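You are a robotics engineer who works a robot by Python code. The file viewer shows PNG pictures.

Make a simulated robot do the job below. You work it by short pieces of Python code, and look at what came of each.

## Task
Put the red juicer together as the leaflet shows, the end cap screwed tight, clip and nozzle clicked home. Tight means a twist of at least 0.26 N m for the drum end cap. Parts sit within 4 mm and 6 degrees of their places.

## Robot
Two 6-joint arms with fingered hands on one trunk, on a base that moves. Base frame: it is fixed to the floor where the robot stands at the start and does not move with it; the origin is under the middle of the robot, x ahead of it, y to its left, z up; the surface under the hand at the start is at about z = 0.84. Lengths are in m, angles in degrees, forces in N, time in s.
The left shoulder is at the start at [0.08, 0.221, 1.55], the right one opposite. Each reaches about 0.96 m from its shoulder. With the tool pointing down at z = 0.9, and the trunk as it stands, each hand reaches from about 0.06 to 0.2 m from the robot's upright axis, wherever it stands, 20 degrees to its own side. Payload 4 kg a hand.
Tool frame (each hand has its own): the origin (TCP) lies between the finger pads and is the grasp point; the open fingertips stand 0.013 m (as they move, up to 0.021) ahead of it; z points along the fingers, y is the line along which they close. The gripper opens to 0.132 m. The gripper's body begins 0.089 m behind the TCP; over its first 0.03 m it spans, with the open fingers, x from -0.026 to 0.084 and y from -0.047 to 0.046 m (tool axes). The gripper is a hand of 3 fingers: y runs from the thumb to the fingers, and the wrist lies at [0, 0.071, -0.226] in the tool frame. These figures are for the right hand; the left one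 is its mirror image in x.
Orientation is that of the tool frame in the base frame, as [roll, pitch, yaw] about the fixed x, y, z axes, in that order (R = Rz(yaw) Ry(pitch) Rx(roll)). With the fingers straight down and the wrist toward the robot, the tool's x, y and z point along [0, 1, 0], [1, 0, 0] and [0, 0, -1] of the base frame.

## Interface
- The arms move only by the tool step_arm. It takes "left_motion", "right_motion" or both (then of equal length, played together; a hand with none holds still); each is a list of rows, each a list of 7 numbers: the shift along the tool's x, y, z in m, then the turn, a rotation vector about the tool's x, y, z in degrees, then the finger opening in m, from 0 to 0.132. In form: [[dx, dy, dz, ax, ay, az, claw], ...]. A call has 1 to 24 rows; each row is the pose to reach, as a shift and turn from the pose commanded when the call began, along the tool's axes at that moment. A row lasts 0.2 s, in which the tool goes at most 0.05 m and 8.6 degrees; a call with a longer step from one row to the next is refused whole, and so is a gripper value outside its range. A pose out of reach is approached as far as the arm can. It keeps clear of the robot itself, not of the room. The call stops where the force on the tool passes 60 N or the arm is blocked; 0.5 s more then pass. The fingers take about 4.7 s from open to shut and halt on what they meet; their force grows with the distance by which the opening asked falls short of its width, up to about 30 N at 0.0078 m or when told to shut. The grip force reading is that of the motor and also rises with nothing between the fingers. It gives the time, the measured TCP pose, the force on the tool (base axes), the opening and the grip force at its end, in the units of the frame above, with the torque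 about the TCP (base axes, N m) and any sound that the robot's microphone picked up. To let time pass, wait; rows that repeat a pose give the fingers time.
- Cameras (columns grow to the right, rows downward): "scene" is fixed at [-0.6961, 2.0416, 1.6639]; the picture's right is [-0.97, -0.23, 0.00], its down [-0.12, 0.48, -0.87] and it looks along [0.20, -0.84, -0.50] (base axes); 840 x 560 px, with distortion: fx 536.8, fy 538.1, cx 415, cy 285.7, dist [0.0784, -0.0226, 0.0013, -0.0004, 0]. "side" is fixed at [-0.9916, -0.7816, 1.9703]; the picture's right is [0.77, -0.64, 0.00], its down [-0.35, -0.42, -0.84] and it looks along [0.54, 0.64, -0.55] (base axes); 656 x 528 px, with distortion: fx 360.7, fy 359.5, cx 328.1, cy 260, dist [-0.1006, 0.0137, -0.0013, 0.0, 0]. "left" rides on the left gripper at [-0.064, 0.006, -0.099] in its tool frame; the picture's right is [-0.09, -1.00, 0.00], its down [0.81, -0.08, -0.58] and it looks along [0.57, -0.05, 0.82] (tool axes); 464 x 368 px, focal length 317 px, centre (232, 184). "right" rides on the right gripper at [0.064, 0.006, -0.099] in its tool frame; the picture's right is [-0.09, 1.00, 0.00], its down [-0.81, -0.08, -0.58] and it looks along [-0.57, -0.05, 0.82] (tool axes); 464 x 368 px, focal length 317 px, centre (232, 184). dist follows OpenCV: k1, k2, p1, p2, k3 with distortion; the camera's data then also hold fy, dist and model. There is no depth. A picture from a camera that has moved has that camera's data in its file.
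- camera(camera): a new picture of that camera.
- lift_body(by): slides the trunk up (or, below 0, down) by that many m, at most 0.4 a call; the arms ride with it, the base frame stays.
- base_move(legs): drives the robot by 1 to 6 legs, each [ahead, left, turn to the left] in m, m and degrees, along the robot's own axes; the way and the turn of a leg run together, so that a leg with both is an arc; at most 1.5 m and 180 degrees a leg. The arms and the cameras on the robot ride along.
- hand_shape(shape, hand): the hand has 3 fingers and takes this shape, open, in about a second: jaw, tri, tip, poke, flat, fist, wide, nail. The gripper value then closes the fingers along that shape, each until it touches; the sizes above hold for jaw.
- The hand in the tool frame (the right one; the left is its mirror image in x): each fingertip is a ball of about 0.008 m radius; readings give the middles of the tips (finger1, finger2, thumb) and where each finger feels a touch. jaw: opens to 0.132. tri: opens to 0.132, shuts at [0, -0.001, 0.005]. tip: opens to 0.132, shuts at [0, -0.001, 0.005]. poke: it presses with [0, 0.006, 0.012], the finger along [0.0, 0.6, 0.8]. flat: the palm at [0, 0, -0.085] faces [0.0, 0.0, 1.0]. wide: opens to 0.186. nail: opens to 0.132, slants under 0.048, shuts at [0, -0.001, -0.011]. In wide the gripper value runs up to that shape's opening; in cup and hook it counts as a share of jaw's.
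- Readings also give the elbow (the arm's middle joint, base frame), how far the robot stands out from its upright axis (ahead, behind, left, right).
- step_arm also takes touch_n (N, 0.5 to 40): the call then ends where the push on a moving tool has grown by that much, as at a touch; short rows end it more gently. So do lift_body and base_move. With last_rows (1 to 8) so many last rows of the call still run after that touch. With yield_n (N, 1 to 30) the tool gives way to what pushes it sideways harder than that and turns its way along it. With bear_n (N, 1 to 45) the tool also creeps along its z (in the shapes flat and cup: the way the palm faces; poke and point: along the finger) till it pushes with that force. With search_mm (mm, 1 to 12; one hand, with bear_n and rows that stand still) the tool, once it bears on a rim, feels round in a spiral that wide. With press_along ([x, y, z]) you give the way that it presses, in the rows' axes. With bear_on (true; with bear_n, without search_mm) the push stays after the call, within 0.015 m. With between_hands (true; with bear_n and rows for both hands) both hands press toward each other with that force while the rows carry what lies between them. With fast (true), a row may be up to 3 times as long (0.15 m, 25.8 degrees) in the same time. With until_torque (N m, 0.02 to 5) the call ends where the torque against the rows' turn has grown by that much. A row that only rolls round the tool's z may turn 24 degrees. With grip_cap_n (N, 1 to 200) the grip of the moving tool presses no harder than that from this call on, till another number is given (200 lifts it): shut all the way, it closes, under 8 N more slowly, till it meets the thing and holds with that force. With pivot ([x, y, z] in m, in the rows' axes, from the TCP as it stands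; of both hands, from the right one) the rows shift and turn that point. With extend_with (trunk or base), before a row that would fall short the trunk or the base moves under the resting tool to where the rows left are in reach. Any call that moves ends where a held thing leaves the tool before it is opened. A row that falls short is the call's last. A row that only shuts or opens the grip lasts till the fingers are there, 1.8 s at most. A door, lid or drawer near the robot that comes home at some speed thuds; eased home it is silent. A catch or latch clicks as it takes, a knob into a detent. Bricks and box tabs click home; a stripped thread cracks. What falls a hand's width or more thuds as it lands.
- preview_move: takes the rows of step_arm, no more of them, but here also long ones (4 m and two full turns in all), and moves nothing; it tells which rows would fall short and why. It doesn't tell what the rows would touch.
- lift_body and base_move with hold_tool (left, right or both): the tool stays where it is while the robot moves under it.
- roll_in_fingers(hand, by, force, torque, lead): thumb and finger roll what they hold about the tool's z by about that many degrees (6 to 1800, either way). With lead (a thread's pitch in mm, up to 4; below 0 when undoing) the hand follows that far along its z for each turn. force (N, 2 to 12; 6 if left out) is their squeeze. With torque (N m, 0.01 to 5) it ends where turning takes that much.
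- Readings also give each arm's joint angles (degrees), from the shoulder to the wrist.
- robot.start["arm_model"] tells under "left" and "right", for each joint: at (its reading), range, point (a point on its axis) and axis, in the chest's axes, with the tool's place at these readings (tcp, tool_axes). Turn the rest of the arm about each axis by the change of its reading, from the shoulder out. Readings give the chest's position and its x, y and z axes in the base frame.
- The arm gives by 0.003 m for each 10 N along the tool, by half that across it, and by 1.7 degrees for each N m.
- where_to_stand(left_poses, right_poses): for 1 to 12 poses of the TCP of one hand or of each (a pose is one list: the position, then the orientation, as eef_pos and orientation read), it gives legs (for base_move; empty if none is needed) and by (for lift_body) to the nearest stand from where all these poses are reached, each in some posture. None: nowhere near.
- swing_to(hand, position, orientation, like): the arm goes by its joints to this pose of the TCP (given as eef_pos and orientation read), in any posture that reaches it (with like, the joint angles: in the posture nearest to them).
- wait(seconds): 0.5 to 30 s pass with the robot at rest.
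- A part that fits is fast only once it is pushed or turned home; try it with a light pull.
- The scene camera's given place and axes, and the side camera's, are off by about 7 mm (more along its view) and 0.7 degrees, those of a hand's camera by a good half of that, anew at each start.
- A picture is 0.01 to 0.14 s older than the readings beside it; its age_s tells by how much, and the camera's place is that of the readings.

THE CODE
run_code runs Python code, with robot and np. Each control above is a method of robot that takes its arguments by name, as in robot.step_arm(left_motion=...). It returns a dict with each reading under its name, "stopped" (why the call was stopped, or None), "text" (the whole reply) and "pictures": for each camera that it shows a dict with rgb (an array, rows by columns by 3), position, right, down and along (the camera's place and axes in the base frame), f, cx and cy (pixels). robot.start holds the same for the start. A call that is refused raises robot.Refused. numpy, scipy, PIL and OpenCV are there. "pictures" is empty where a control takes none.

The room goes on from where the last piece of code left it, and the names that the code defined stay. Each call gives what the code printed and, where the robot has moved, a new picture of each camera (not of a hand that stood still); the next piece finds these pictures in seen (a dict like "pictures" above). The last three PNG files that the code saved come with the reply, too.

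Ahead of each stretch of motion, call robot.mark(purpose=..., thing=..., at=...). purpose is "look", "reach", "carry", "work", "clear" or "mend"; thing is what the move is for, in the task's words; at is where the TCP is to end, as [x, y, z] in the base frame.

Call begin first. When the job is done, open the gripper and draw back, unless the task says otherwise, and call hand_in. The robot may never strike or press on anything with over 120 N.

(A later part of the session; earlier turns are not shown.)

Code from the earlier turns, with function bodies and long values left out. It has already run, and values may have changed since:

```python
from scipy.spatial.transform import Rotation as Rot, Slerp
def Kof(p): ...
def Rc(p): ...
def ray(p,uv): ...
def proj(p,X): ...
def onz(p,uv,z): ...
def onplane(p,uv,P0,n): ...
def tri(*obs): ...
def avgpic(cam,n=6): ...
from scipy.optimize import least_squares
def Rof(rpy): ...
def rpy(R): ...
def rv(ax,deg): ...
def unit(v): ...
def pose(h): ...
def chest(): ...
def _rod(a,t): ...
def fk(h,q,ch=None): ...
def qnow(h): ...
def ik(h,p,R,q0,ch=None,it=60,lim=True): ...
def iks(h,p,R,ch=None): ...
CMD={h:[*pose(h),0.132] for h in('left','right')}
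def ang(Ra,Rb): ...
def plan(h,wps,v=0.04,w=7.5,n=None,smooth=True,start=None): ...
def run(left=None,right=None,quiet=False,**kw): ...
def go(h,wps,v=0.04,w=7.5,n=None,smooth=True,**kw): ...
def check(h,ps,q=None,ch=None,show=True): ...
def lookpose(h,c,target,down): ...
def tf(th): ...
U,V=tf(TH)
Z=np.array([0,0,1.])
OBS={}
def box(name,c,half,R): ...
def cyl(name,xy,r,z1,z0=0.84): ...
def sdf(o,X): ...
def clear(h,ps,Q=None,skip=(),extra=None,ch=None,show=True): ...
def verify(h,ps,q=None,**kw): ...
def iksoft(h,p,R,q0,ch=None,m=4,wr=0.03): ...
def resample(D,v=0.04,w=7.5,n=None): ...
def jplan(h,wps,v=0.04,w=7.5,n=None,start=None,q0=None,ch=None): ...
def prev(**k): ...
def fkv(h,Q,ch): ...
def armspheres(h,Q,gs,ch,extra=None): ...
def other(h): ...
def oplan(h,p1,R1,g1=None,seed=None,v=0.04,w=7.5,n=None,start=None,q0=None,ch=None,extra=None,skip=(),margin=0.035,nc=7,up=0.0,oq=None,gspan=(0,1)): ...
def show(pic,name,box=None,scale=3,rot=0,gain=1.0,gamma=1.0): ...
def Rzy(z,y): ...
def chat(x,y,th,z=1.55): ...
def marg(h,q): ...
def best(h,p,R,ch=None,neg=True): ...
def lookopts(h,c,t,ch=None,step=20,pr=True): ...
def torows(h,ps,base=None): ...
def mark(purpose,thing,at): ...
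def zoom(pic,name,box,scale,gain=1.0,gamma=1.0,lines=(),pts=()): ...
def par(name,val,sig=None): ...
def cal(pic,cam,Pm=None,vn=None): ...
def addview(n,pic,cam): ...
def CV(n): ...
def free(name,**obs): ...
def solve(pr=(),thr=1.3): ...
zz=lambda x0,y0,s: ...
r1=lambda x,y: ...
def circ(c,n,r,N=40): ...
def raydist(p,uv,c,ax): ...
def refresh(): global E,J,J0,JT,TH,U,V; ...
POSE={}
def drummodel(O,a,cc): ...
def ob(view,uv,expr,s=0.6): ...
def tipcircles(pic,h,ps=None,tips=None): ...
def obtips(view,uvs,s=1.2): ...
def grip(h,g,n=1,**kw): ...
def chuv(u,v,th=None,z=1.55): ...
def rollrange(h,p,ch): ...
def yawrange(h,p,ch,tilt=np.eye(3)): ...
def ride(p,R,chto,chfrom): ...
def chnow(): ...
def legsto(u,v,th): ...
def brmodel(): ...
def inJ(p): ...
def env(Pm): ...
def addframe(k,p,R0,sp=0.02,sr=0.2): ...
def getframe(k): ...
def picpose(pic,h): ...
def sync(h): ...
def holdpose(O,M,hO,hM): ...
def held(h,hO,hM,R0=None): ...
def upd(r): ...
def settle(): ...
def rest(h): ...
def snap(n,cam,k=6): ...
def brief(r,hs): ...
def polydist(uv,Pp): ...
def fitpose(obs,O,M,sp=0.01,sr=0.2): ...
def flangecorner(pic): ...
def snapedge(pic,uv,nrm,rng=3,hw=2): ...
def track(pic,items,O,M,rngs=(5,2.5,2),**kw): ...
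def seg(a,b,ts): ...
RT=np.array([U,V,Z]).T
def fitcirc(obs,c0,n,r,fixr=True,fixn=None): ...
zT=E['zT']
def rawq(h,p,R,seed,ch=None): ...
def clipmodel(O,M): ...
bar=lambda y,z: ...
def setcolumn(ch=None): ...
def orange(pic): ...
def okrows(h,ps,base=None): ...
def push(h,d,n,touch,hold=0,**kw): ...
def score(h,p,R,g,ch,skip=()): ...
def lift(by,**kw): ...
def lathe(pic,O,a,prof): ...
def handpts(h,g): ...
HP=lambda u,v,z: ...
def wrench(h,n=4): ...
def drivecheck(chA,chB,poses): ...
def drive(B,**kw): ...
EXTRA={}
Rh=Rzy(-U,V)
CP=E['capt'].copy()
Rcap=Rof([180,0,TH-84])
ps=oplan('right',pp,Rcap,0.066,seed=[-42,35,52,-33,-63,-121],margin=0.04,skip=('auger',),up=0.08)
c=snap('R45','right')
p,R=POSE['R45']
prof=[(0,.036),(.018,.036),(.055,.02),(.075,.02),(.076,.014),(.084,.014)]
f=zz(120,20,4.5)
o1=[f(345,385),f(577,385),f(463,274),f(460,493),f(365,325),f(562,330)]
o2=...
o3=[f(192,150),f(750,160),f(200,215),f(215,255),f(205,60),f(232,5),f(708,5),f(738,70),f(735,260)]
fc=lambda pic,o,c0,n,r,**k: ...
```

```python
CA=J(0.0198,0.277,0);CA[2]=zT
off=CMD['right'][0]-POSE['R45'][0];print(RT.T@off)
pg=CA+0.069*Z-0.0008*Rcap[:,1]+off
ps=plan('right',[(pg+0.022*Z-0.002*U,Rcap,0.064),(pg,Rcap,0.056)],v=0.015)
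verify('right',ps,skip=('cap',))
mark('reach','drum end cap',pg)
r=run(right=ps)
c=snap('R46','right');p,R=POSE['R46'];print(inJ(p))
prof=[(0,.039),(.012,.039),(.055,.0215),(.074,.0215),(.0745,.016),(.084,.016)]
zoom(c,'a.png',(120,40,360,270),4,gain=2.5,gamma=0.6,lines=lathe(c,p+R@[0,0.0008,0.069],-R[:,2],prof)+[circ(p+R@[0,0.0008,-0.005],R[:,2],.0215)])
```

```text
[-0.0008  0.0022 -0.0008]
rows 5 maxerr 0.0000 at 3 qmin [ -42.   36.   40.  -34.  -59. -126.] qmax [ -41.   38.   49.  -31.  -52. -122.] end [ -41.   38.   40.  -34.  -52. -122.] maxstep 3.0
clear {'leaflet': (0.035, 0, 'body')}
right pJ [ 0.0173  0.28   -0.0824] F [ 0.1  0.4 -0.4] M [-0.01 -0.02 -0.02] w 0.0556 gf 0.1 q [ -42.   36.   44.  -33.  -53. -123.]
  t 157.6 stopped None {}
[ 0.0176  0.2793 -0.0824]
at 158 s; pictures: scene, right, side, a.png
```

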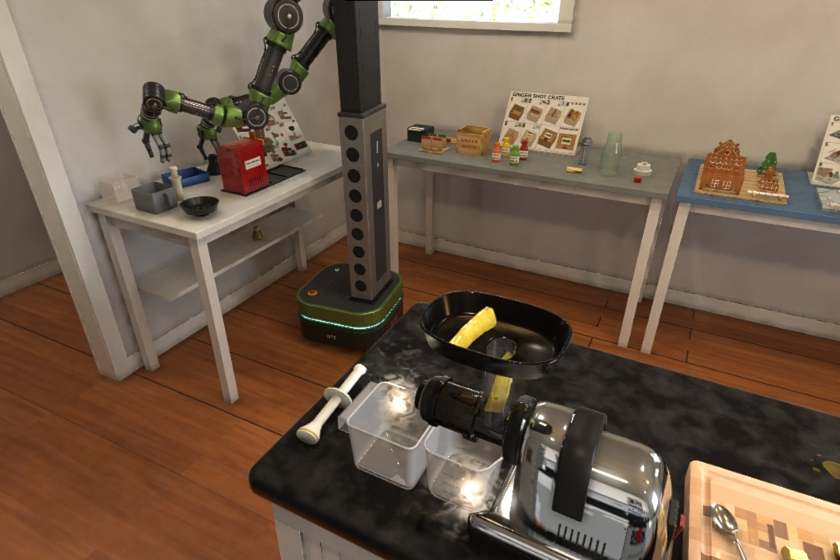

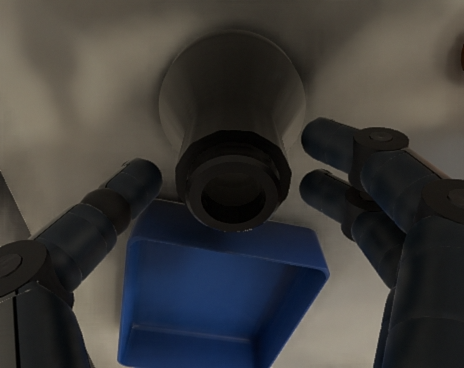

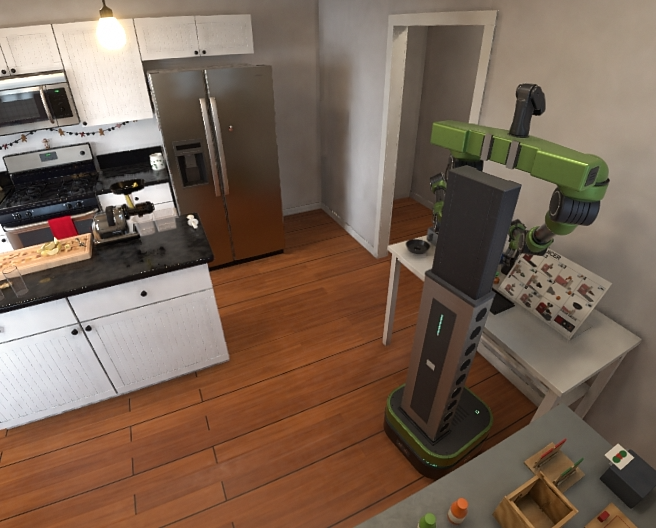

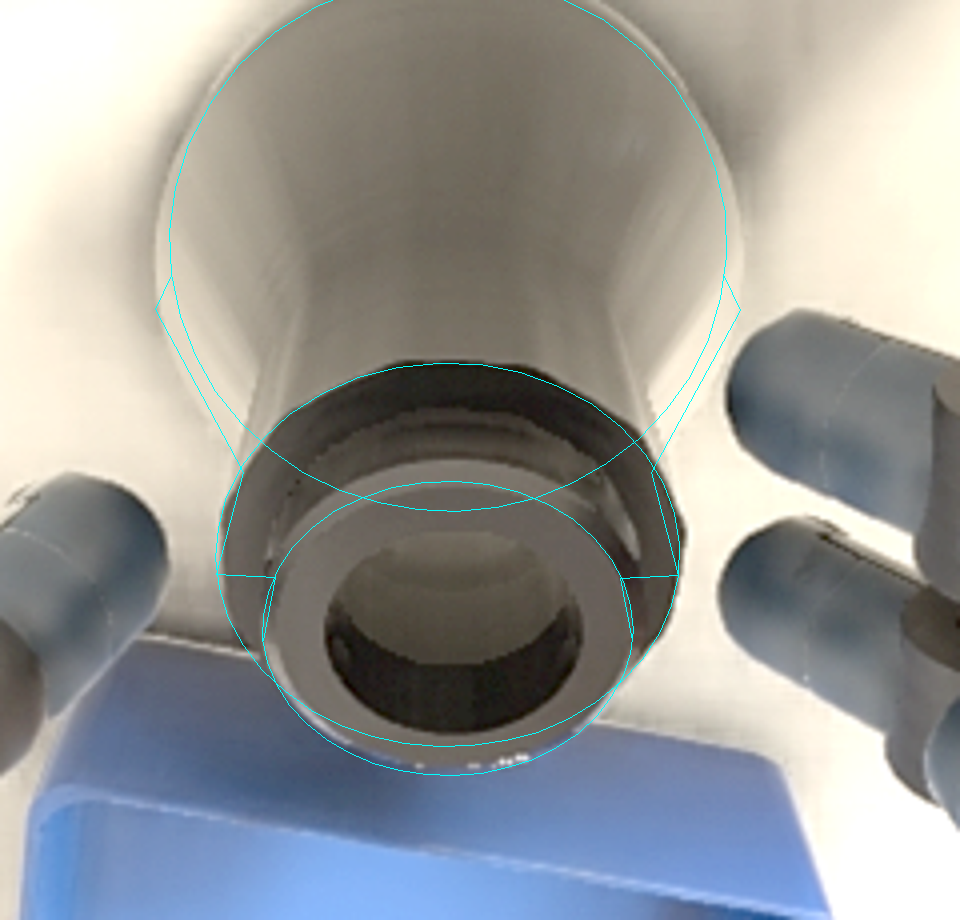

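```python
r=grip('right',0.028,2)
c=snap('R47','right');p,R=POSE['R47'];print(inJ(p))
zoom(c,'a.png',(120,20,360,270),4,gain=2.5,gamma=0.6,lines=lathe(c,p+R@[0,0.0008,0.069],-R[:,2],prof)+[circ(p+R@[0,0.0008,-0.005],R[:,2],.0215)])
```

```text
right pJ [ 0.0181  0.2809 -0.0824] F [ 0.1 -0.   0. ] M [ 0.02 -0.03  0.  ] w 0.0371 gf 30.1 q [ -42.   36.   43.  -33.  -53. -123.]
  t 158.8 stopped None {'right_touch': [[0.0093, 0.0219, 0.0033], [-0.0089, 0.0205, 0.0044], [-0.0012, -0.0179, 0.0021]]}
[[0.0128, 0.0263, 0.0054], [-0.0113, 0.0239, 0.0039], [-0.0003, -0.0239, 0.0022]]
[ 0.0183  0.2788 -0.0829]
at 159 s; pictures: scene, right, side, a.png
```

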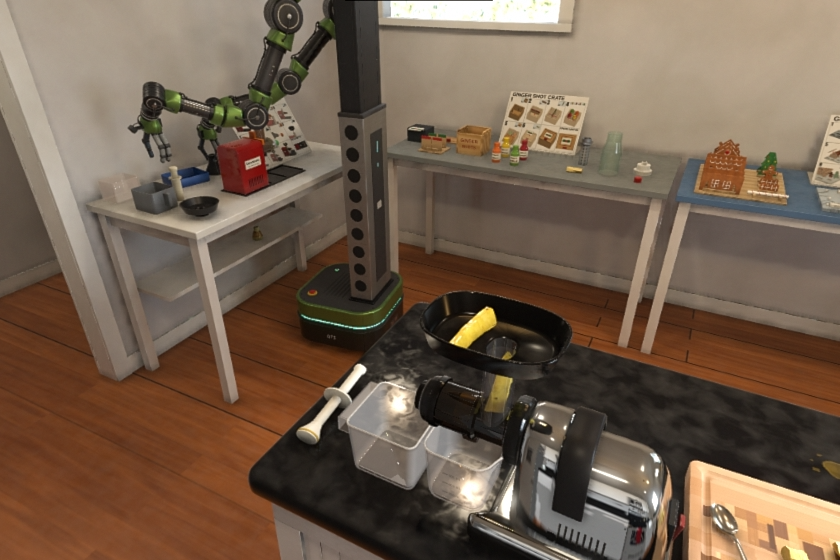

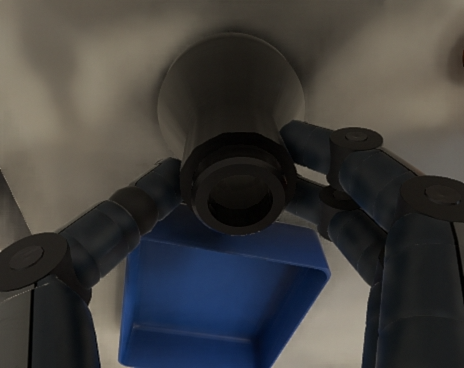

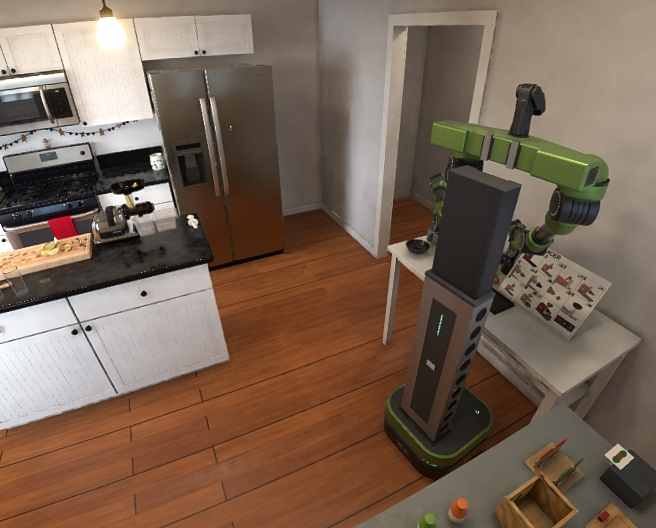

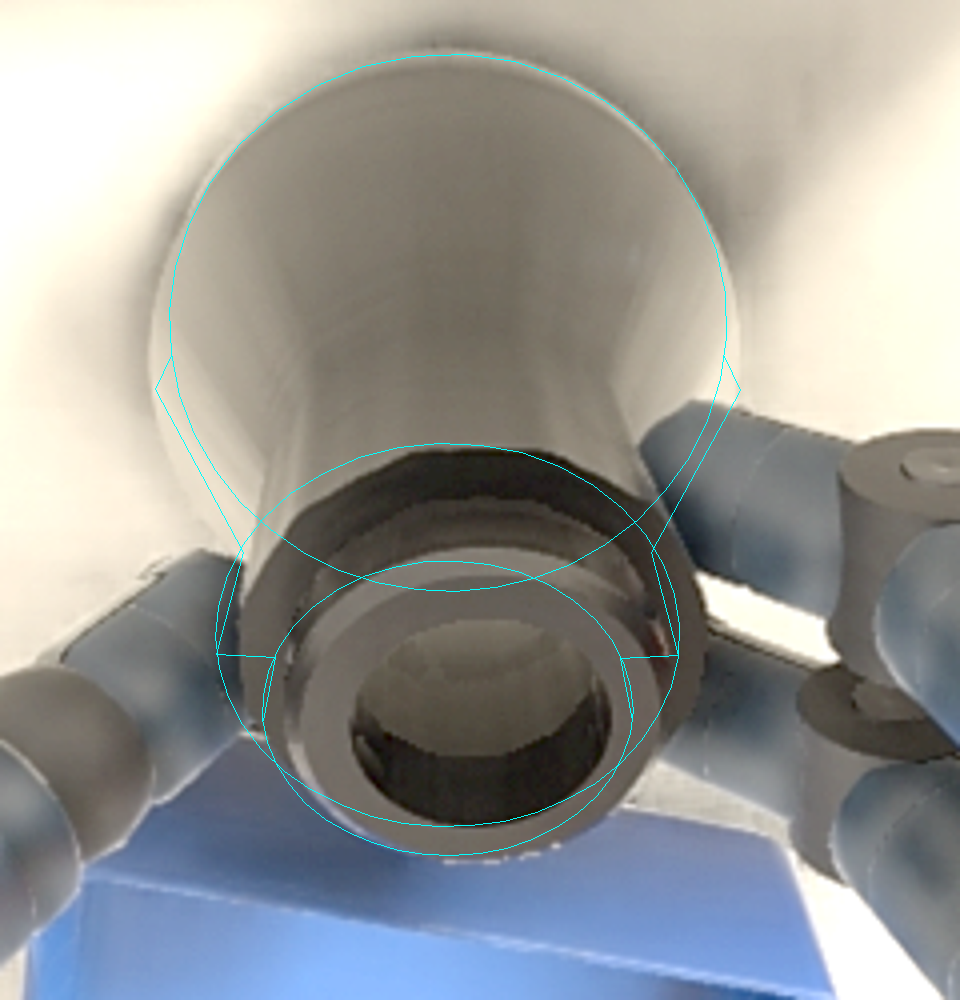

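```python
def capfit(pic,ps_,hole,base,neck=(),free=False,x0=None):
    p,R=ps_
    def geo(x):
        a=unit(np.array([x[3],x[4],1.]));return np.array(x[:3]),a
    def res(x):
        O,a=geo(x);hb,rb=(x[5],x[6]) if free else CB
        out=[polydist(np.array(uv),proj(pic,circ(p+R@(O-a*h),R@a,r_,200))) for o,h,r_ in((hole,.084,RH),(base,hb,rb),(neck,.074,.0215)) for uv in o]
        return np.r_[np.concatenate(out),(x[2]-0.069)*500]
    s=least_squares(res,np.r_[0,0,.069,0,0],x_scale=.01);O,a=geo(s.x);print('base centre',O.round(4),'tilt',np.degrees(a[:2]).round(2),'err',np.abs(s.fun).max().round(1));return O,a
c6=CV('R46');f=zz(120,40,4)
h6=[f(325,632),f(584,632),f(452,531),f(452,734)];b6=[f(155,262),f(743,250),f(450,-43),f(200,100),f(690,95)]
cc,RH,e=fc(c6,h6,CA+.084*Z,Z,.011,fixr=False,fixn=True);print(inJ(cc),RH,e)
for h in(0.004,.007,.01):
    c2,rr,e=fc(c6,b6,CA+h*Z,Z,.04,fixr=False,fixn=True);print(h,inJ(c2),rr,e)
OBS.pop('cap',None)
HC=np.array([[.03*np.cos(t),.03*np.sin(t),.059,.01] for t in np.arange(8)*np.pi/4]+[[0,0,.035,.028],[0,0,0.005,.022]]);EXTRA['right']=HC
```

```text
[ 0.0177  0.2779 -0.0677] 0.011193216741413865 0.2
0.004 [ 0.0182  0.2784 -0.1477] 0.04004023914107713 1.2
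0.007 [ 0.0194  0.2784 -0.1447] 0.03932146290704591 1.2
0.01 [ 0.0207  0.2784 -0.1417] 0.03860268665714833 1.2
at 159 s; pictures: none, as the robot has not moved
```

```python
CB=(0.004,0.040)
O6,a6=capfit(c6,POSE['R46'],h6,b6)
f=zz(120,20,4)
hO,ha=capfit(c,POSE['R47'],[f(350,722),f(612,722),f(480,619),f(480,825)],[f(149,350),f(741,340),f(445,47)])
def axM(a):
    "rotation that takes the tool z to a"
    w=np.cross(Z,a);return Rot.from_rotvec(unit(w)*np.arcsin(np.linalg.norm(w))).as_matrix() if np.linalg.norm(w)>1e-9 else np.eye(3)
def cappose(u,roll,dv=0,dz=0):
    R_=Rh@rv(Z,roll)@axM(ha).T;return J(u,dv,dz)-R_@hO,R_
p0,R0,g0=CMD['right']
s1=plan('right',[(p0+0.02*Z-0.006*U,R0,g0)],n=2)
p1,R1=cappose(0.165,-130)
s2=oplan('right',p1,R1,g0,seed=[0,-35,108,62,-53,-130],start=s1[-1],extra=HC,skip=('auger',),margin=0.04,up=0.1)
print([inJ(x[0]).round(3).tolist() for x in s2[::2]])
```

```text
base centre [0.0011 0.0009 0.069 ] tilt [ 0.67 -0.36] err 1.3
base centre [0.0009 0.0006 0.0674] tilt [ 0.5  -2.12] err 0.8
rows 18 maxerr 0.0001 at 4 qmin [ -48.  -33.   44.  -33.  -83. -141.] qmax [   7.   39.  123.   69.  -56. -117.] end [   5.  -33.  105.   69.  -56. -141.] maxstep 16.0
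clear {'table': (0.032, 0, 'held'), 'motor': (0.04, 6, 'held'), 'leaflet': (0.037, 0, 'body'), 'bracket': (0.045, 6, 'held'), 'drum': (0.04, 9, 'held'), 'column': (0.044, 15, 'elbow'), 'blue': (0.028, 0, 'held'), 'screen': (0.014, 17, 'held')}
[[0.008, 0.269, -0.052], [-0.005, 0.216, -0.004], [0.022, 0.163, 0.034], [0.069, 0.13, 0.062], [0.129, 0.119, 0.069], [0.186, 0.112, 0.064], [0.228, 0.095, 0.051], [0.246, 0.059, 0.029], [0.236, 0.014, 0.005]]
at 159 s; pictures: none, as the robot has not moved
```

```python
hO=np.array([0.0003,0.0008,0.0685]);ha=unit(np.array([np.radians(0.0),np.radians(-1.9),1]))
p1,R1=cappose(0.160,-130)
s2=oplan('right',p1,R1,g0,seed=[0,-35,108,62,-53,-130],start=s1[-1],extra=HC,skip=('auger',),margin=0.04,up=0.1)
mark('carry','drum end cap',J(0.165,0,0))
r=run(right=s1+s2)
c=snap('R48','right');p,R=POSE['R48'];print(inJ(p),inJ(p+R@hO))
prof=[(0,.039),(.004,.04),(.045,.0215),(.074,.0215),(.0745,.016),(.084,.016)]
L=[circ(J(0.1,0,0),U,0.032),circ(J(0.05,0,0.1135),Z,0.0213)]
zoom(c,'a.png',(120,0,400,260),4,gain=1.8,gamma=0.7,lines=L+[circ(p+R@(hO-ha*h),R@ha,r_) for h,r_ in((.004,.04),(.074,.0215),(.084,RH))]+list(brmodel()))
```

```text
rows 18 maxerr 0.0001 at 4 qmin [ -48.  -33.   44.  -33.  -83. -140.] qmax [   5.   39.  123.   68.  -55. -115.] end [   3.  -33.  105.   68.  -55. -140.] maxstep 16.0
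clear {'table': (0.032, 0, 'held'), 'motor': (0.04, 6, 'held'), 'leaflet': (0.037, 0, 'body'), 'bracket': (0.044, 6, 'held'), 'drum': (0.039, 9, 'held'), 'column': (0.048, 15, 'elbow'), 'blue': (0.028, 0, 'held'), 'screen': (0.011, 17, 'held')}
right pJ [ 0.2264  0.0025 -0.0024] F [-0.1  0.3  0.7] M [-0.02 -0.04 -0.01] w 0.0362 gf 29.6 q [   2.  -34.  106.   68.  -53. -139.]
  t 163.3 stopped None {'right_touch': [[0.0101, 0.0207, 0.0046], [-0.0081, 0.0189, 0.0036], [-0.0011, -0.0185, 0.0037]]}
[ 0.2279  0.003  -0.0017] [0.1595 0.0011 0.0004]
at 163 s; pictures: scene, right, side, a.png
```

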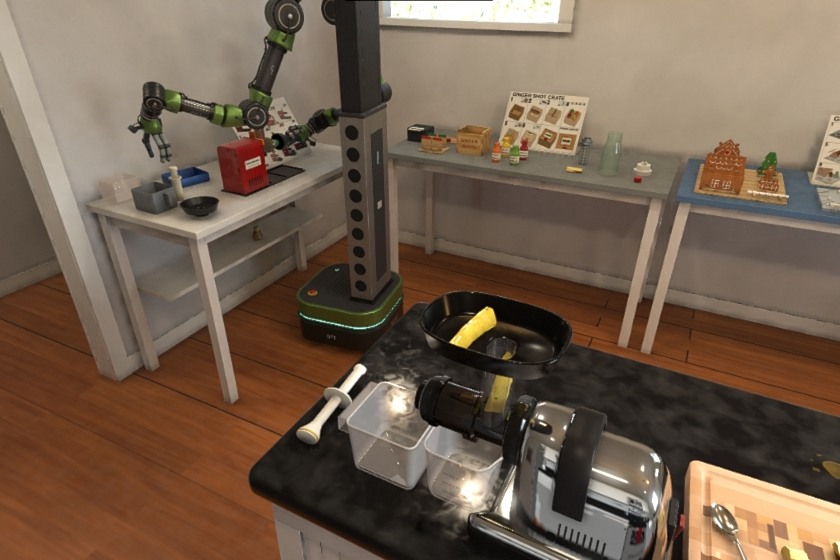

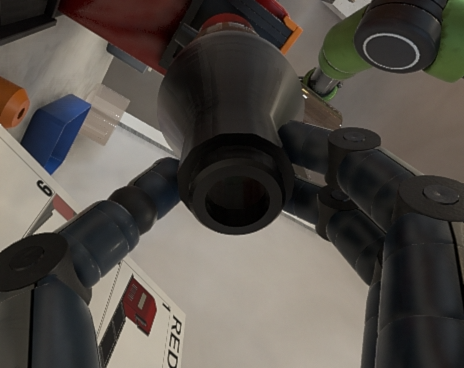

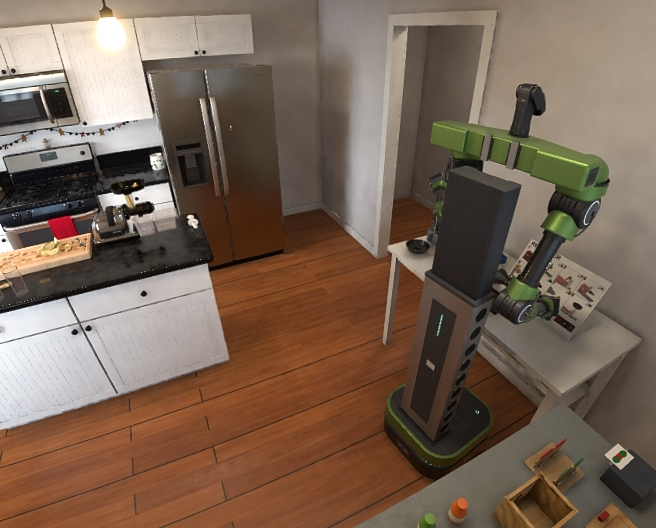

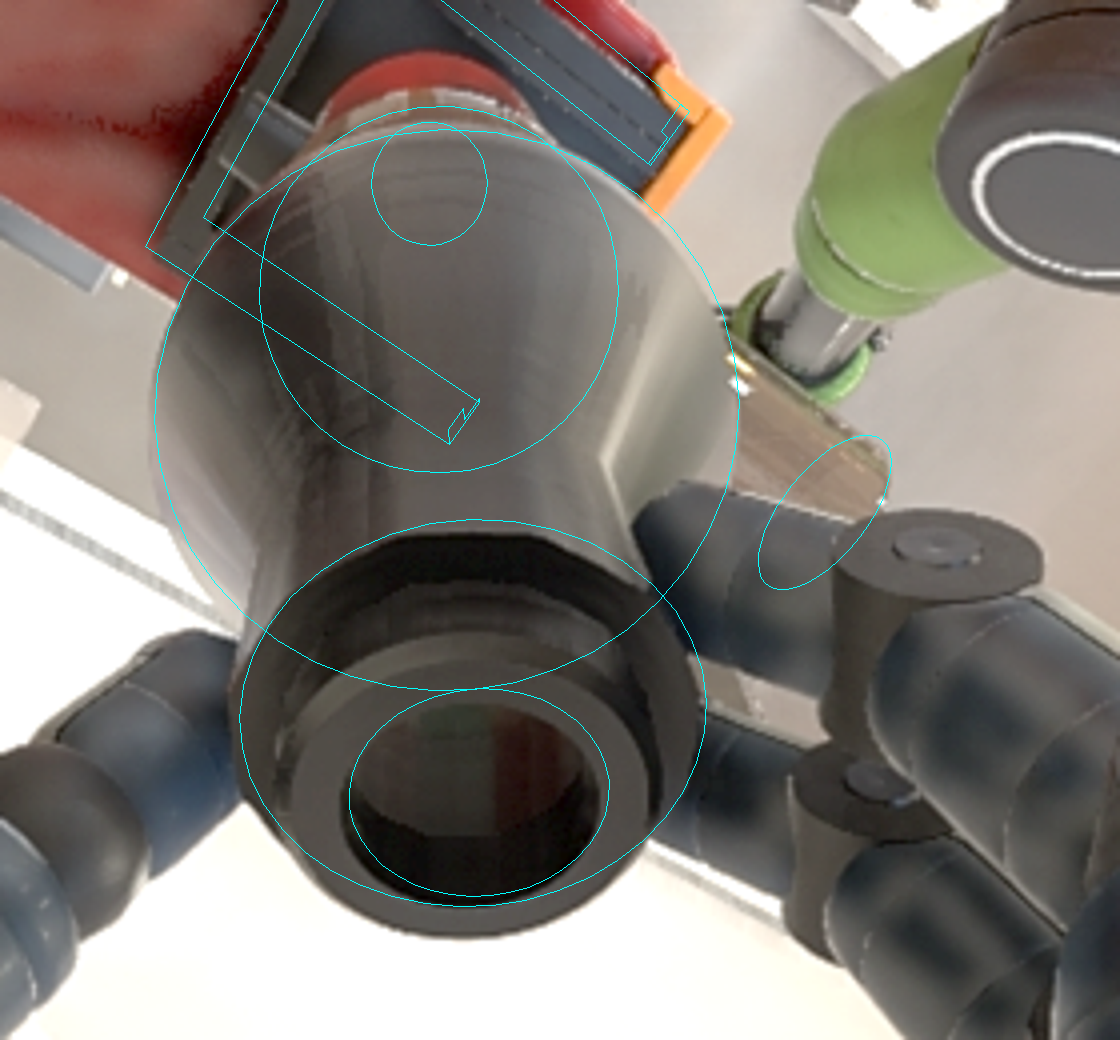

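```python
hO=np.array([0.0002,0.0006,0.068]);ha=unit(np.array([np.radians(0.1),np.radians(-1.5),1]))
p1,R1=cappose(0.104,-130,-0.0005,-0.0003)
ps=plan('right',[(p1,R1,g0)],n=8,smooth=False);verify('right',ps,skip=('auger','screen','drum'))
r=run(right=ps,touch_n=3)
c=snap('R49','right');p,R=POSE['R49'];print(inJ(p),inJ(p+R@hO),np.degrees(RT.T@R@ha).round(2))
L=[circ(J(0.1,0,0),U,0.032),circ(J(0.08,0,0),U,0.032),circ(J(0.05,0,0.1135),Z,0.0213)]
zoom(c,'a.png',(120,0,400,260),4,gain=1.8,gamma=0.7,lines=L+[circ(p+R@(hO-ha*h),R@ha,r_) for h,r_ in((.004,.04),(.074,.0215),(.084,RH))]+list(brmodel()))
```

```text
rows 8 maxerr 0.0000 at 7 qmin [ -20.  -33.  104.   64.  -52. -138.] qmax [  -1.  -31.  105.   68.  -35. -126.] end [ -20.  -31.  104.   64.  -35. -126.] maxstep 3.0
clear {}
right pJ [ 0.1692 -0.0007 -0.0014] F [ 0.1 -0.6 -0.5] M [-0.01 -0.01  0.01] w 0.0362 gf 29.8 q [ -20.  -32.  105.   65.  -34. -126.]
  t 166.1 stopped None {'right_touch': [[0.0089, 0.0214, 0.0038], [-0.0099, 0.0197, 0.0043], [-0.0008, -0.0185, 0.0031]]}
[ 0.1715 -0.0006 -0.0018] [ 0.1036 -0.0026  0.0002] [-57.29  -0.3    0.21]
at 166 s; pictures: scene, right, side, a.png
```

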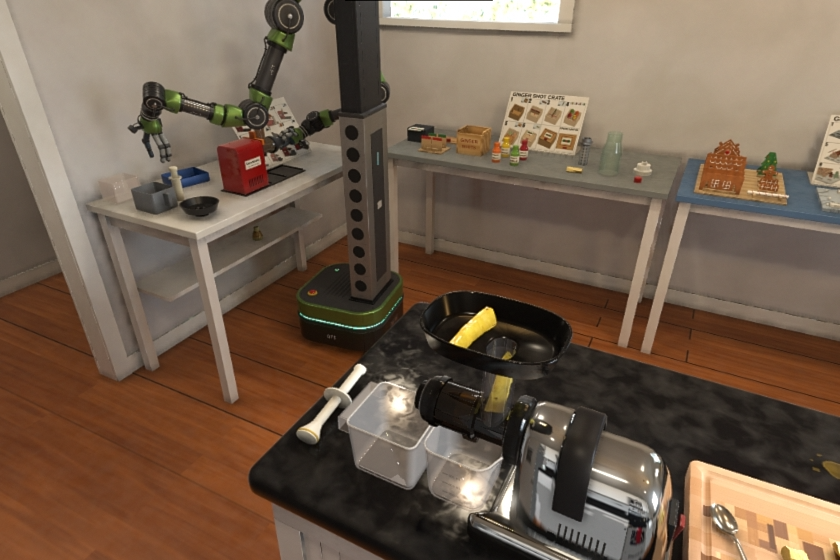

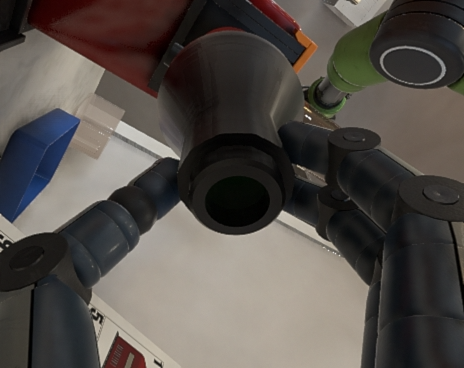

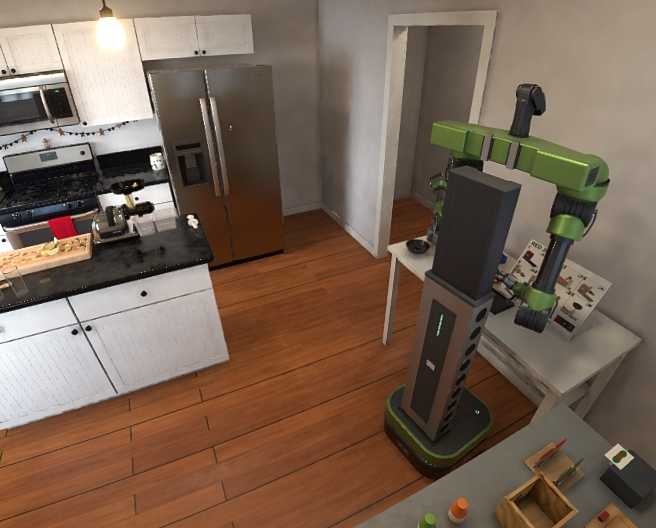

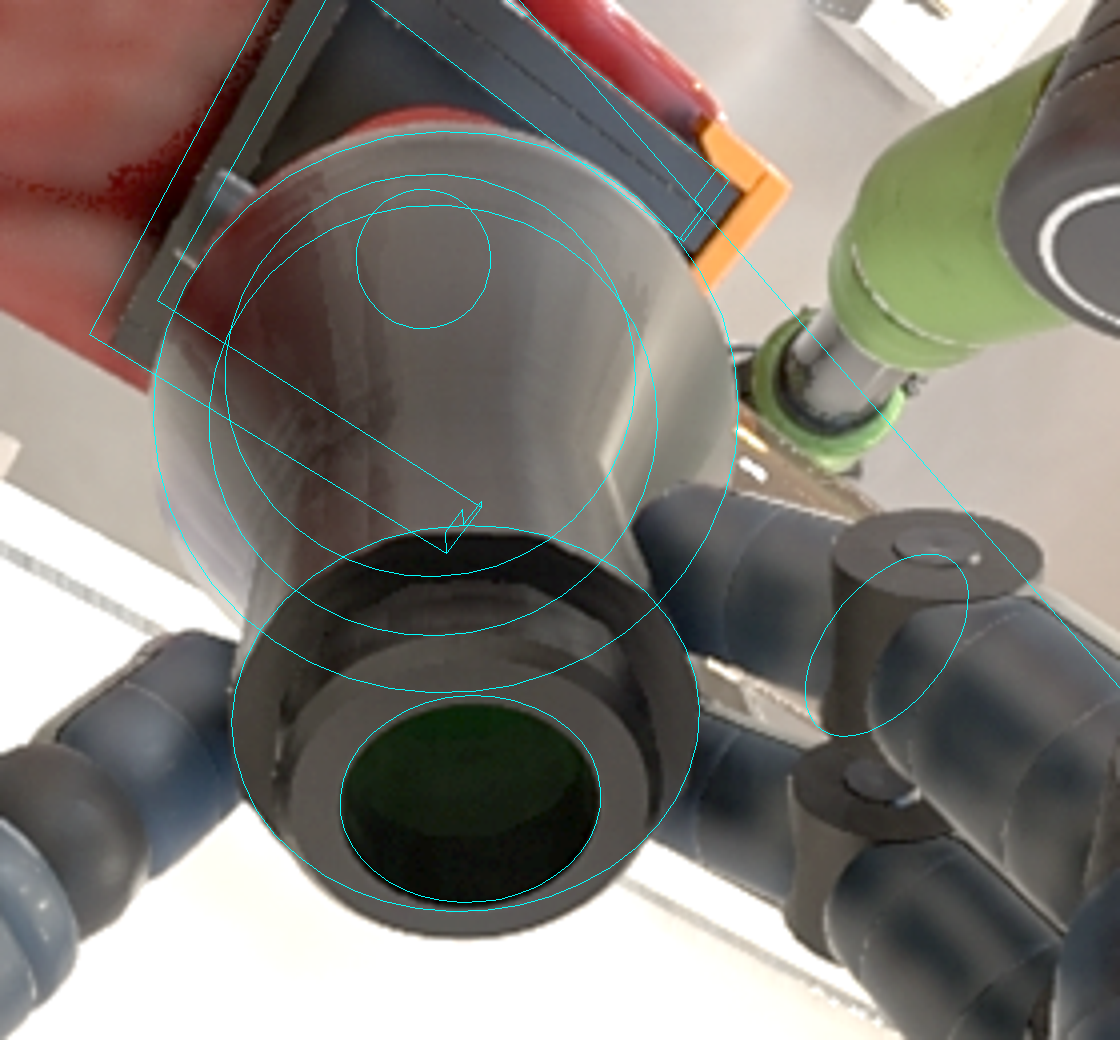

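```python
p1,R1=cappose(0.080,-130,-0.0002,-0.0003)
ps=plan('right',[(p1,R1,g0)],n=10,smooth=False)
r=run(right=ps,touch_n=4)
def capview(n):
    global c,p,R
    c=snap(n,'right');p,R=POSE[n];print(inJ(p),inJ(p+R@hO),np.degrees(RT.T@R@ha).round(2))
    L=[circ(J(0.1,0,0),U,0.032)]
    zoom(c,'a.png',(120,0,400,260),3.5,gain=1.8,gamma=0.7,lines=L+[circ(p+R@(hO-ha*h),R@ha,r_) for h,r_ in((.004,.04),(.084,RH))]+[x for x in brmodel() if len(x)<30][:6])
capview('R50')
```

```text
right pJ [ 0.162   0.0021 -0.0005] F [ 2.3  2.7 -0.9] M [ 0.03 -0.04 -0.01] w 0.0362 gf 29.8 q [ -23.  -31.  105.   63.  -32. -123.]
  t 167.7 stopped stopped in row 6 (right hand): the force on the tool changed by as much as was asked; the commanded pose now lies on the row's line, as far along as the tool got {'right_touch': [[0.0087, 0.02, 0.0036], [-0.0092, 0.0187, 0.0032], [-0.001, -0.0199, 0.0028]]}
[ 0.1622  0.001  -0.0005] [ 0.0942 -0.0008  0.0015] [-57.3   -0.18   0.21]
at 168 s; pictures: scene, right, side, a.png
```

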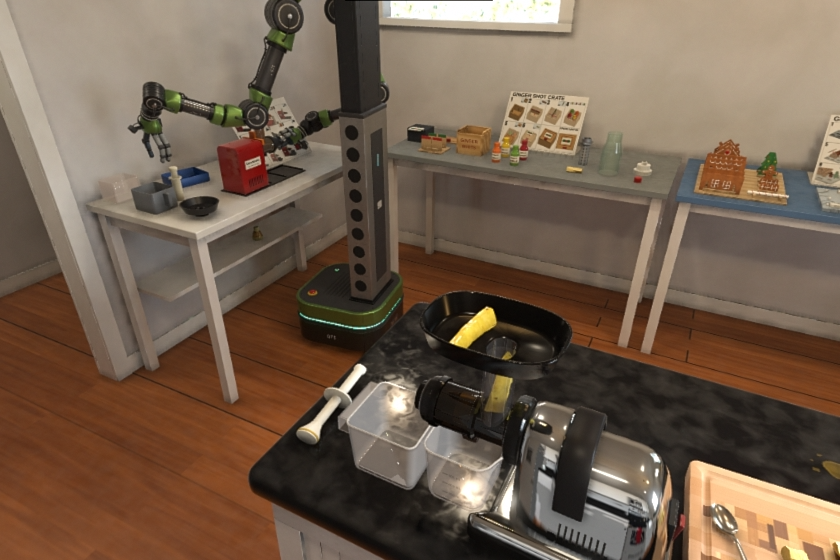

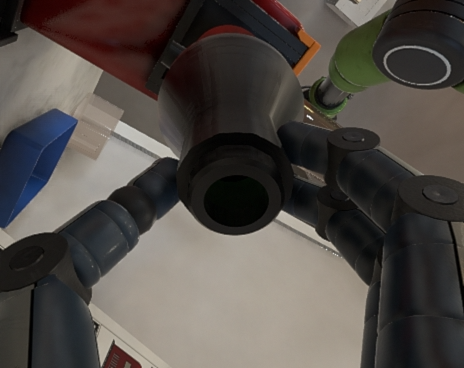

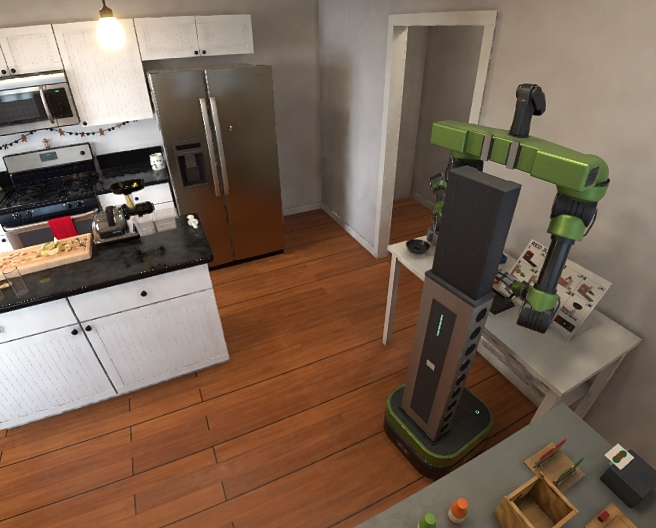

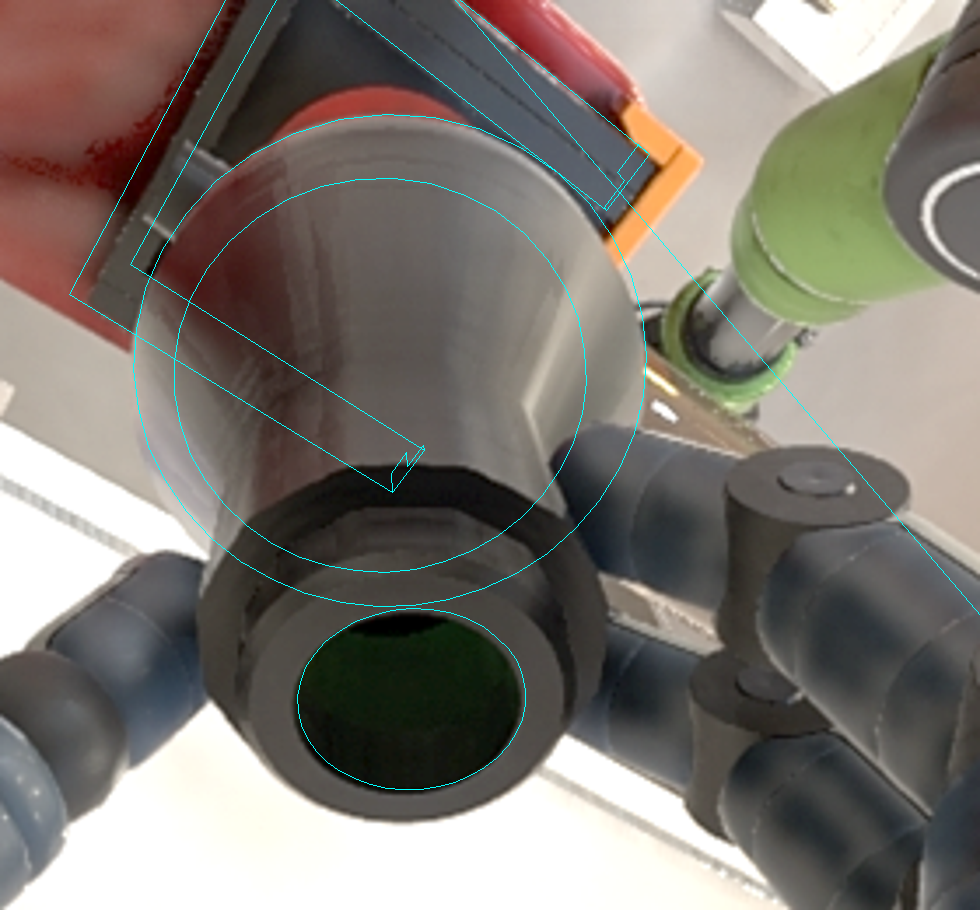

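```python
F,M=wrench('right',3)
zoom(c,'a.png',(180,150,290,240),8,gain=6,gamma=0.6,lines=[circ(J(0.148,0,0),U,0.0076),circ(J(0.148,0,0),U,0.012)])
```

```text
F [ 1.25  2.   -0.09] M [-0.015  0.006 -0.023]
at 169 s; pictures: scene, side, a.png
```

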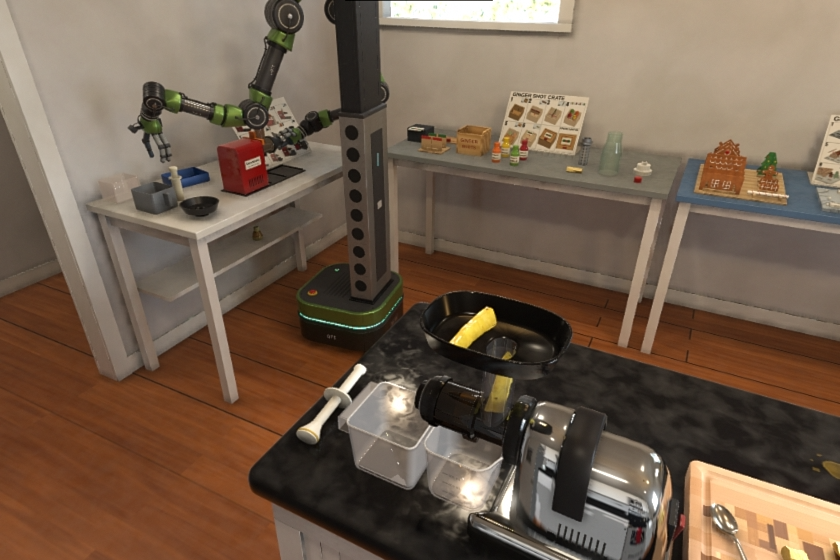

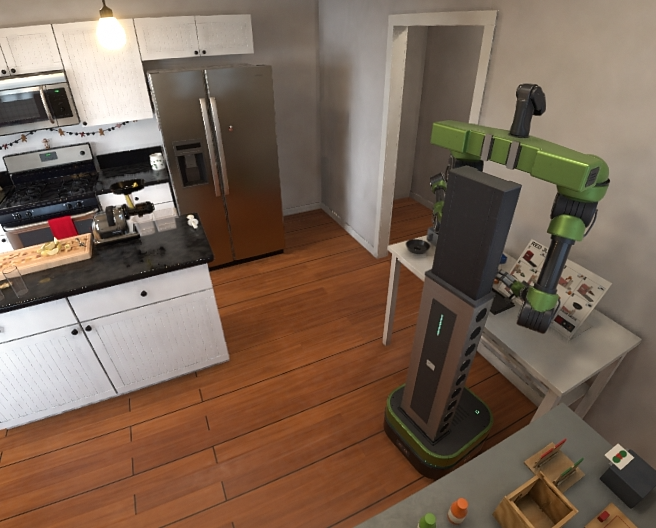

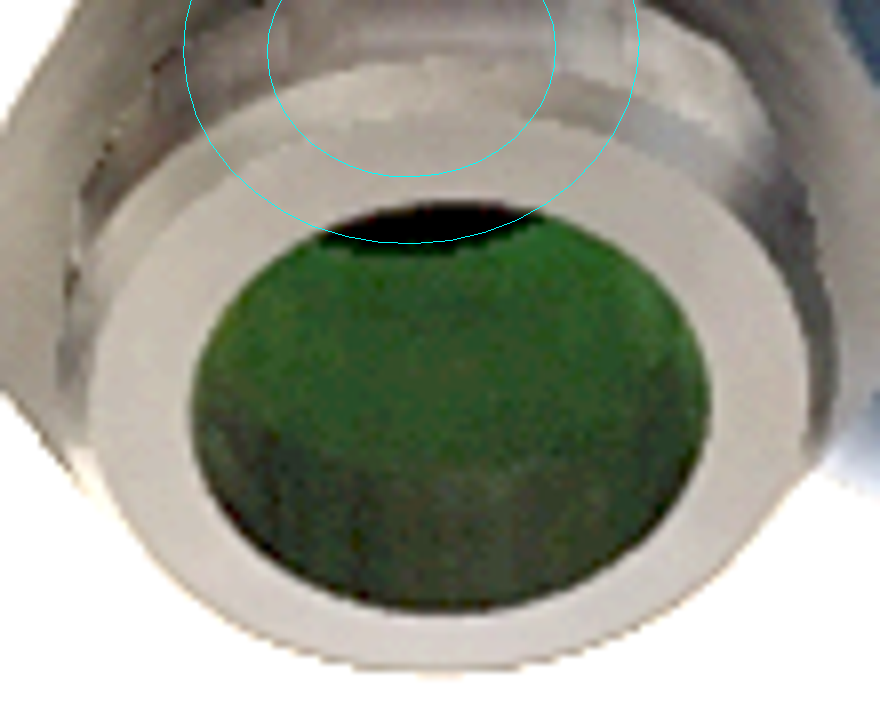

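```python
def turnrows(deg,shift=(0,0,0),step=8.0,cen=None,ease=(True,True)):
    p0,R0,g=CMD['right'];cen=p0+R0@(hO-ha*0.064) if cen is None else cen
    n=int(np.ceil(abs(deg)/step+0.5*sum(ease)));sp=np.ones(n)
    if ease[0]: sp[0]=.5
    if ease[1]: sp[-1]=.5
    out=[]
    for i,t in enumerate(np.cumsum(sp)/sp.sum()):
        Q=rv(-U,deg*t);out.append((cen+Q@(p0-cen)+RT@np.array(shift)*min(1,(i+1)/2),Q@R0,g))
    return out
def rollnow():
    R_=pose('right')[1];y=Rh.T@R_[:,1];return round(float(np.degrees(np.arctan2(-y[0],y[1]))),1)
print(rollnow())
ps=turnrows(55,(0,0.0006,0));verify('right',ps,skip=('auger','screen','drum'))
mark('work','drum end cap',J(0.156,0,0))
r=run(right=ps,bear_n=4,until_torque=0.3);print(rollnow());print(r['text'][-900:])
capview('R51')
```

```text
-129.8
rows 8 maxerr 0.0000 at 1 qmin [ -22.  -30.  102.   53.  -75. -118.] qmax [-15. -24. 105.  61. -36. -74.] end [-15. -24. 102.  55. -75. -74.] maxstep 9.0
clear {}
right pJ [ 0.1615  0.0003 -0.0017] F [ 3.3  0.8 -0.8] M [ 0.07 -0.07 -0.03] w 0.0362 gf 30.2 q [-15. -25. 103.  55. -74. -74.]
  t 171.4 stopped None {'right_touch': [[0.0096, 0.0216, 0.0038], [-0.009, 0.0195, 0.0034], [-0.0009, -0.0193, 0.003]]}
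-75.1
, 90.9, 36.0, -91.7, 122.3]
left_elbow: [0.4292, 0.0483, 1.18]
right_eef_pos: [0.4979, -0.2514, 0.9922]
right_orientation: [88.4, -14.9, 165.4]
right_wrist_force: [0.0, -3.4, -0.8]
right_moment: [-0.08, -0.05, -0.03]
right_width: 0.0362
right_grip_force: 30.2
right_shape: tip
right_fingertips: [[0.012, 0.025, 0.0036], [-0.0116, 0.0234, 0.0035], [0.0001, -0.0233, 0.0033]]
right_touch: [[0.0096, 0.0216, 0.0038], [-0.009, 0.0195, 0.0034], [-0.0009, -0.0193, 0.003]]
right_joint angles: [-15.3, -24.8, 0.0, 103.2, 54.7, -73.9, -74.0]
right_elbow: [0.1333, -0.5234, 1.1592]
right joints allow a turn about the tool's z of: [270.0, -60.0]
trunk travel left (down, up): [-0.769, 0.071]
robot x, y, heading: [0.1997, -0.2777, -6.9]
stands out: [0.547, 0.29, 0.678, 0.314]
chest position: [0.2018, -0.2763, 1.5174]
chest axes: [[0.9927, -0.1208, -0.0015], [0.1208, 0.9927, -0.0004], [0.0016, 0.0003, 1.0]]
[ 0.1618  0.0001 -0.002 ] [0.0939 0.0008 0.0007] [-57.29   0.21   0.3 ]
at 171 s; pictures: scene, right, side, a.png
```

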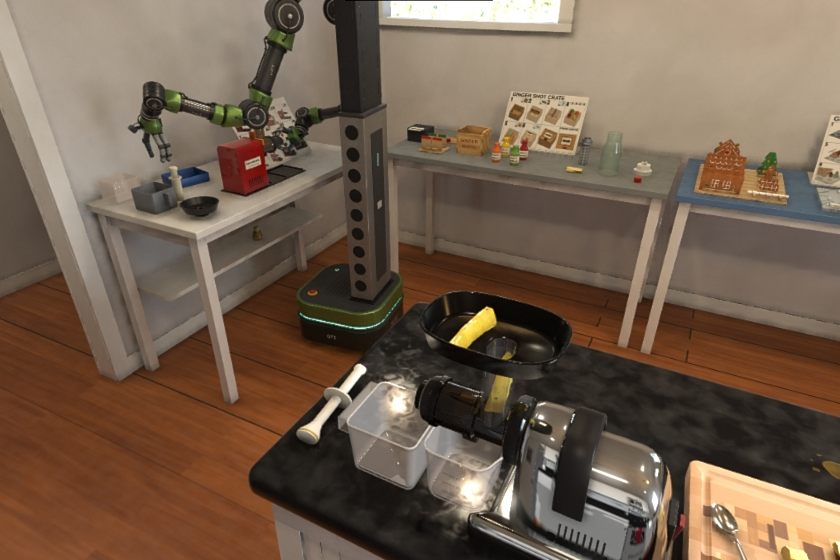

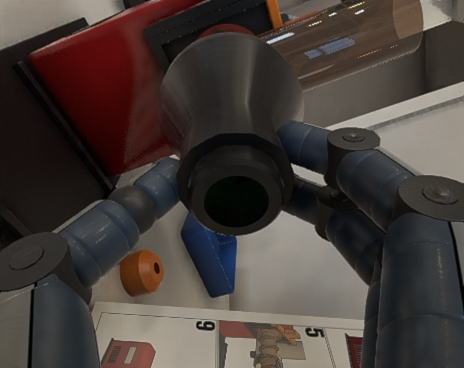

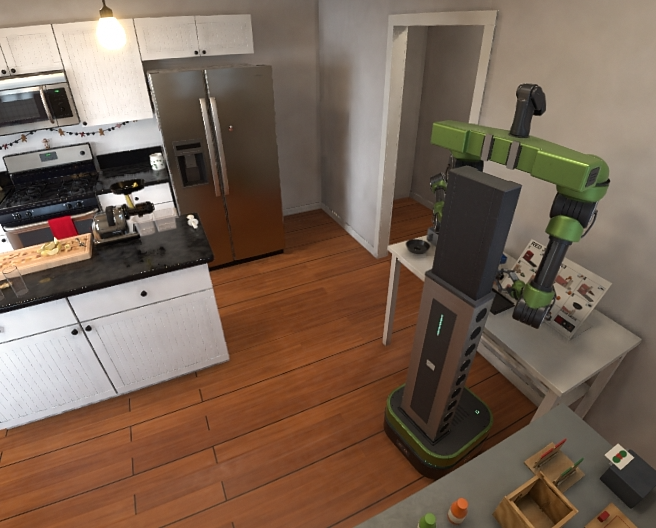

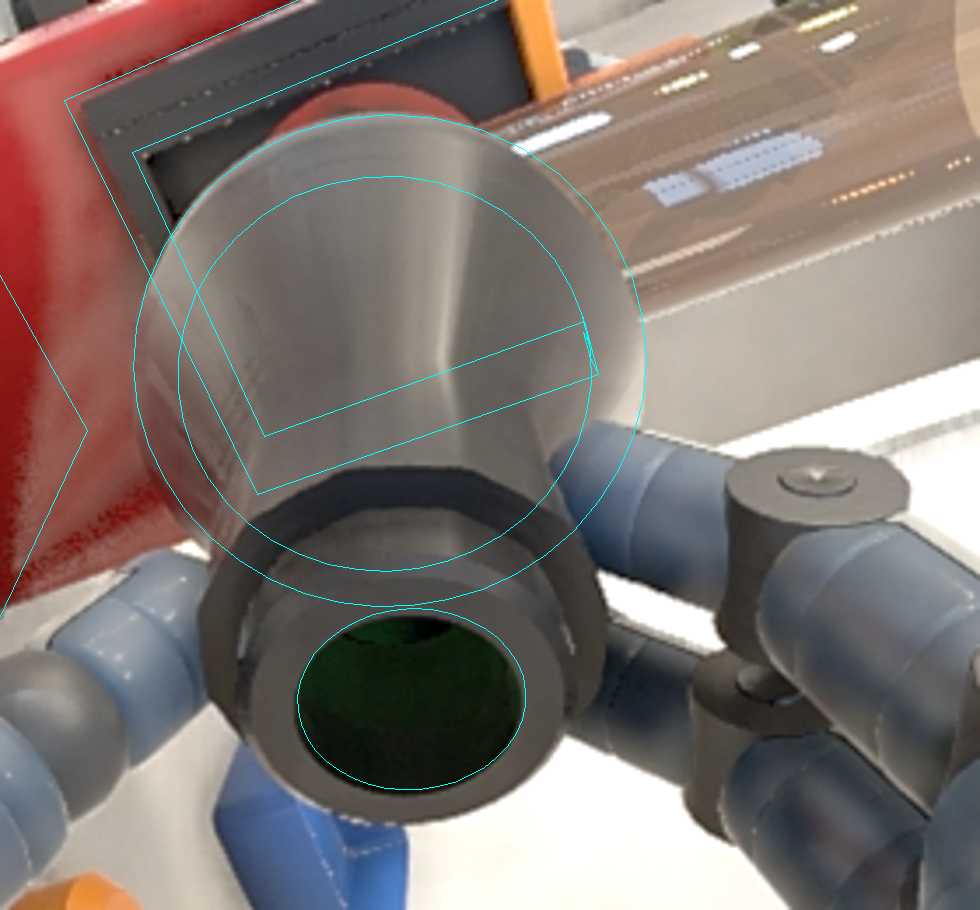

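```python
ps=turnrows(65,(0,0,0));verify('right',ps,skip=('auger','screen','drum'))
r=run(right=ps,bear_n=4,until_torque=0.3);print(rollnow())
capview('R52')
```

```text
rows 10 maxerr 0.0000 at 1 qmin [ -14.  -24.   88.   56. -106.  -72.] qmax [-11. -15. 102.  78. -77. -28.] end [ -11.  -15.   88.   78. -106.  -28.] maxstep 5.0
clear {}
right pJ [ 0.1603 -0.003  -0.0002] F [ 4.7  1.1 -3.2] M [ 0.05 -0.02  0.06] w 0.0361 gf 29.7 q [ -12.  -16.   89.   77. -106.  -28.]
  t 173.9 stopped None {'right_touch': [[0.0086, 0.0212, 0.0035], [-0.009, 0.0193, 0.0041], [-0.0014, -0.0183, 0.0027]]}
-10.4
[ 0.1622 -0.0014 -0.001 ] [ 0.0943  0.0013 -0.001 ] [-57.29   0.25  -0.48]
at 174 s; pictures: scene, right, side, a.png
```

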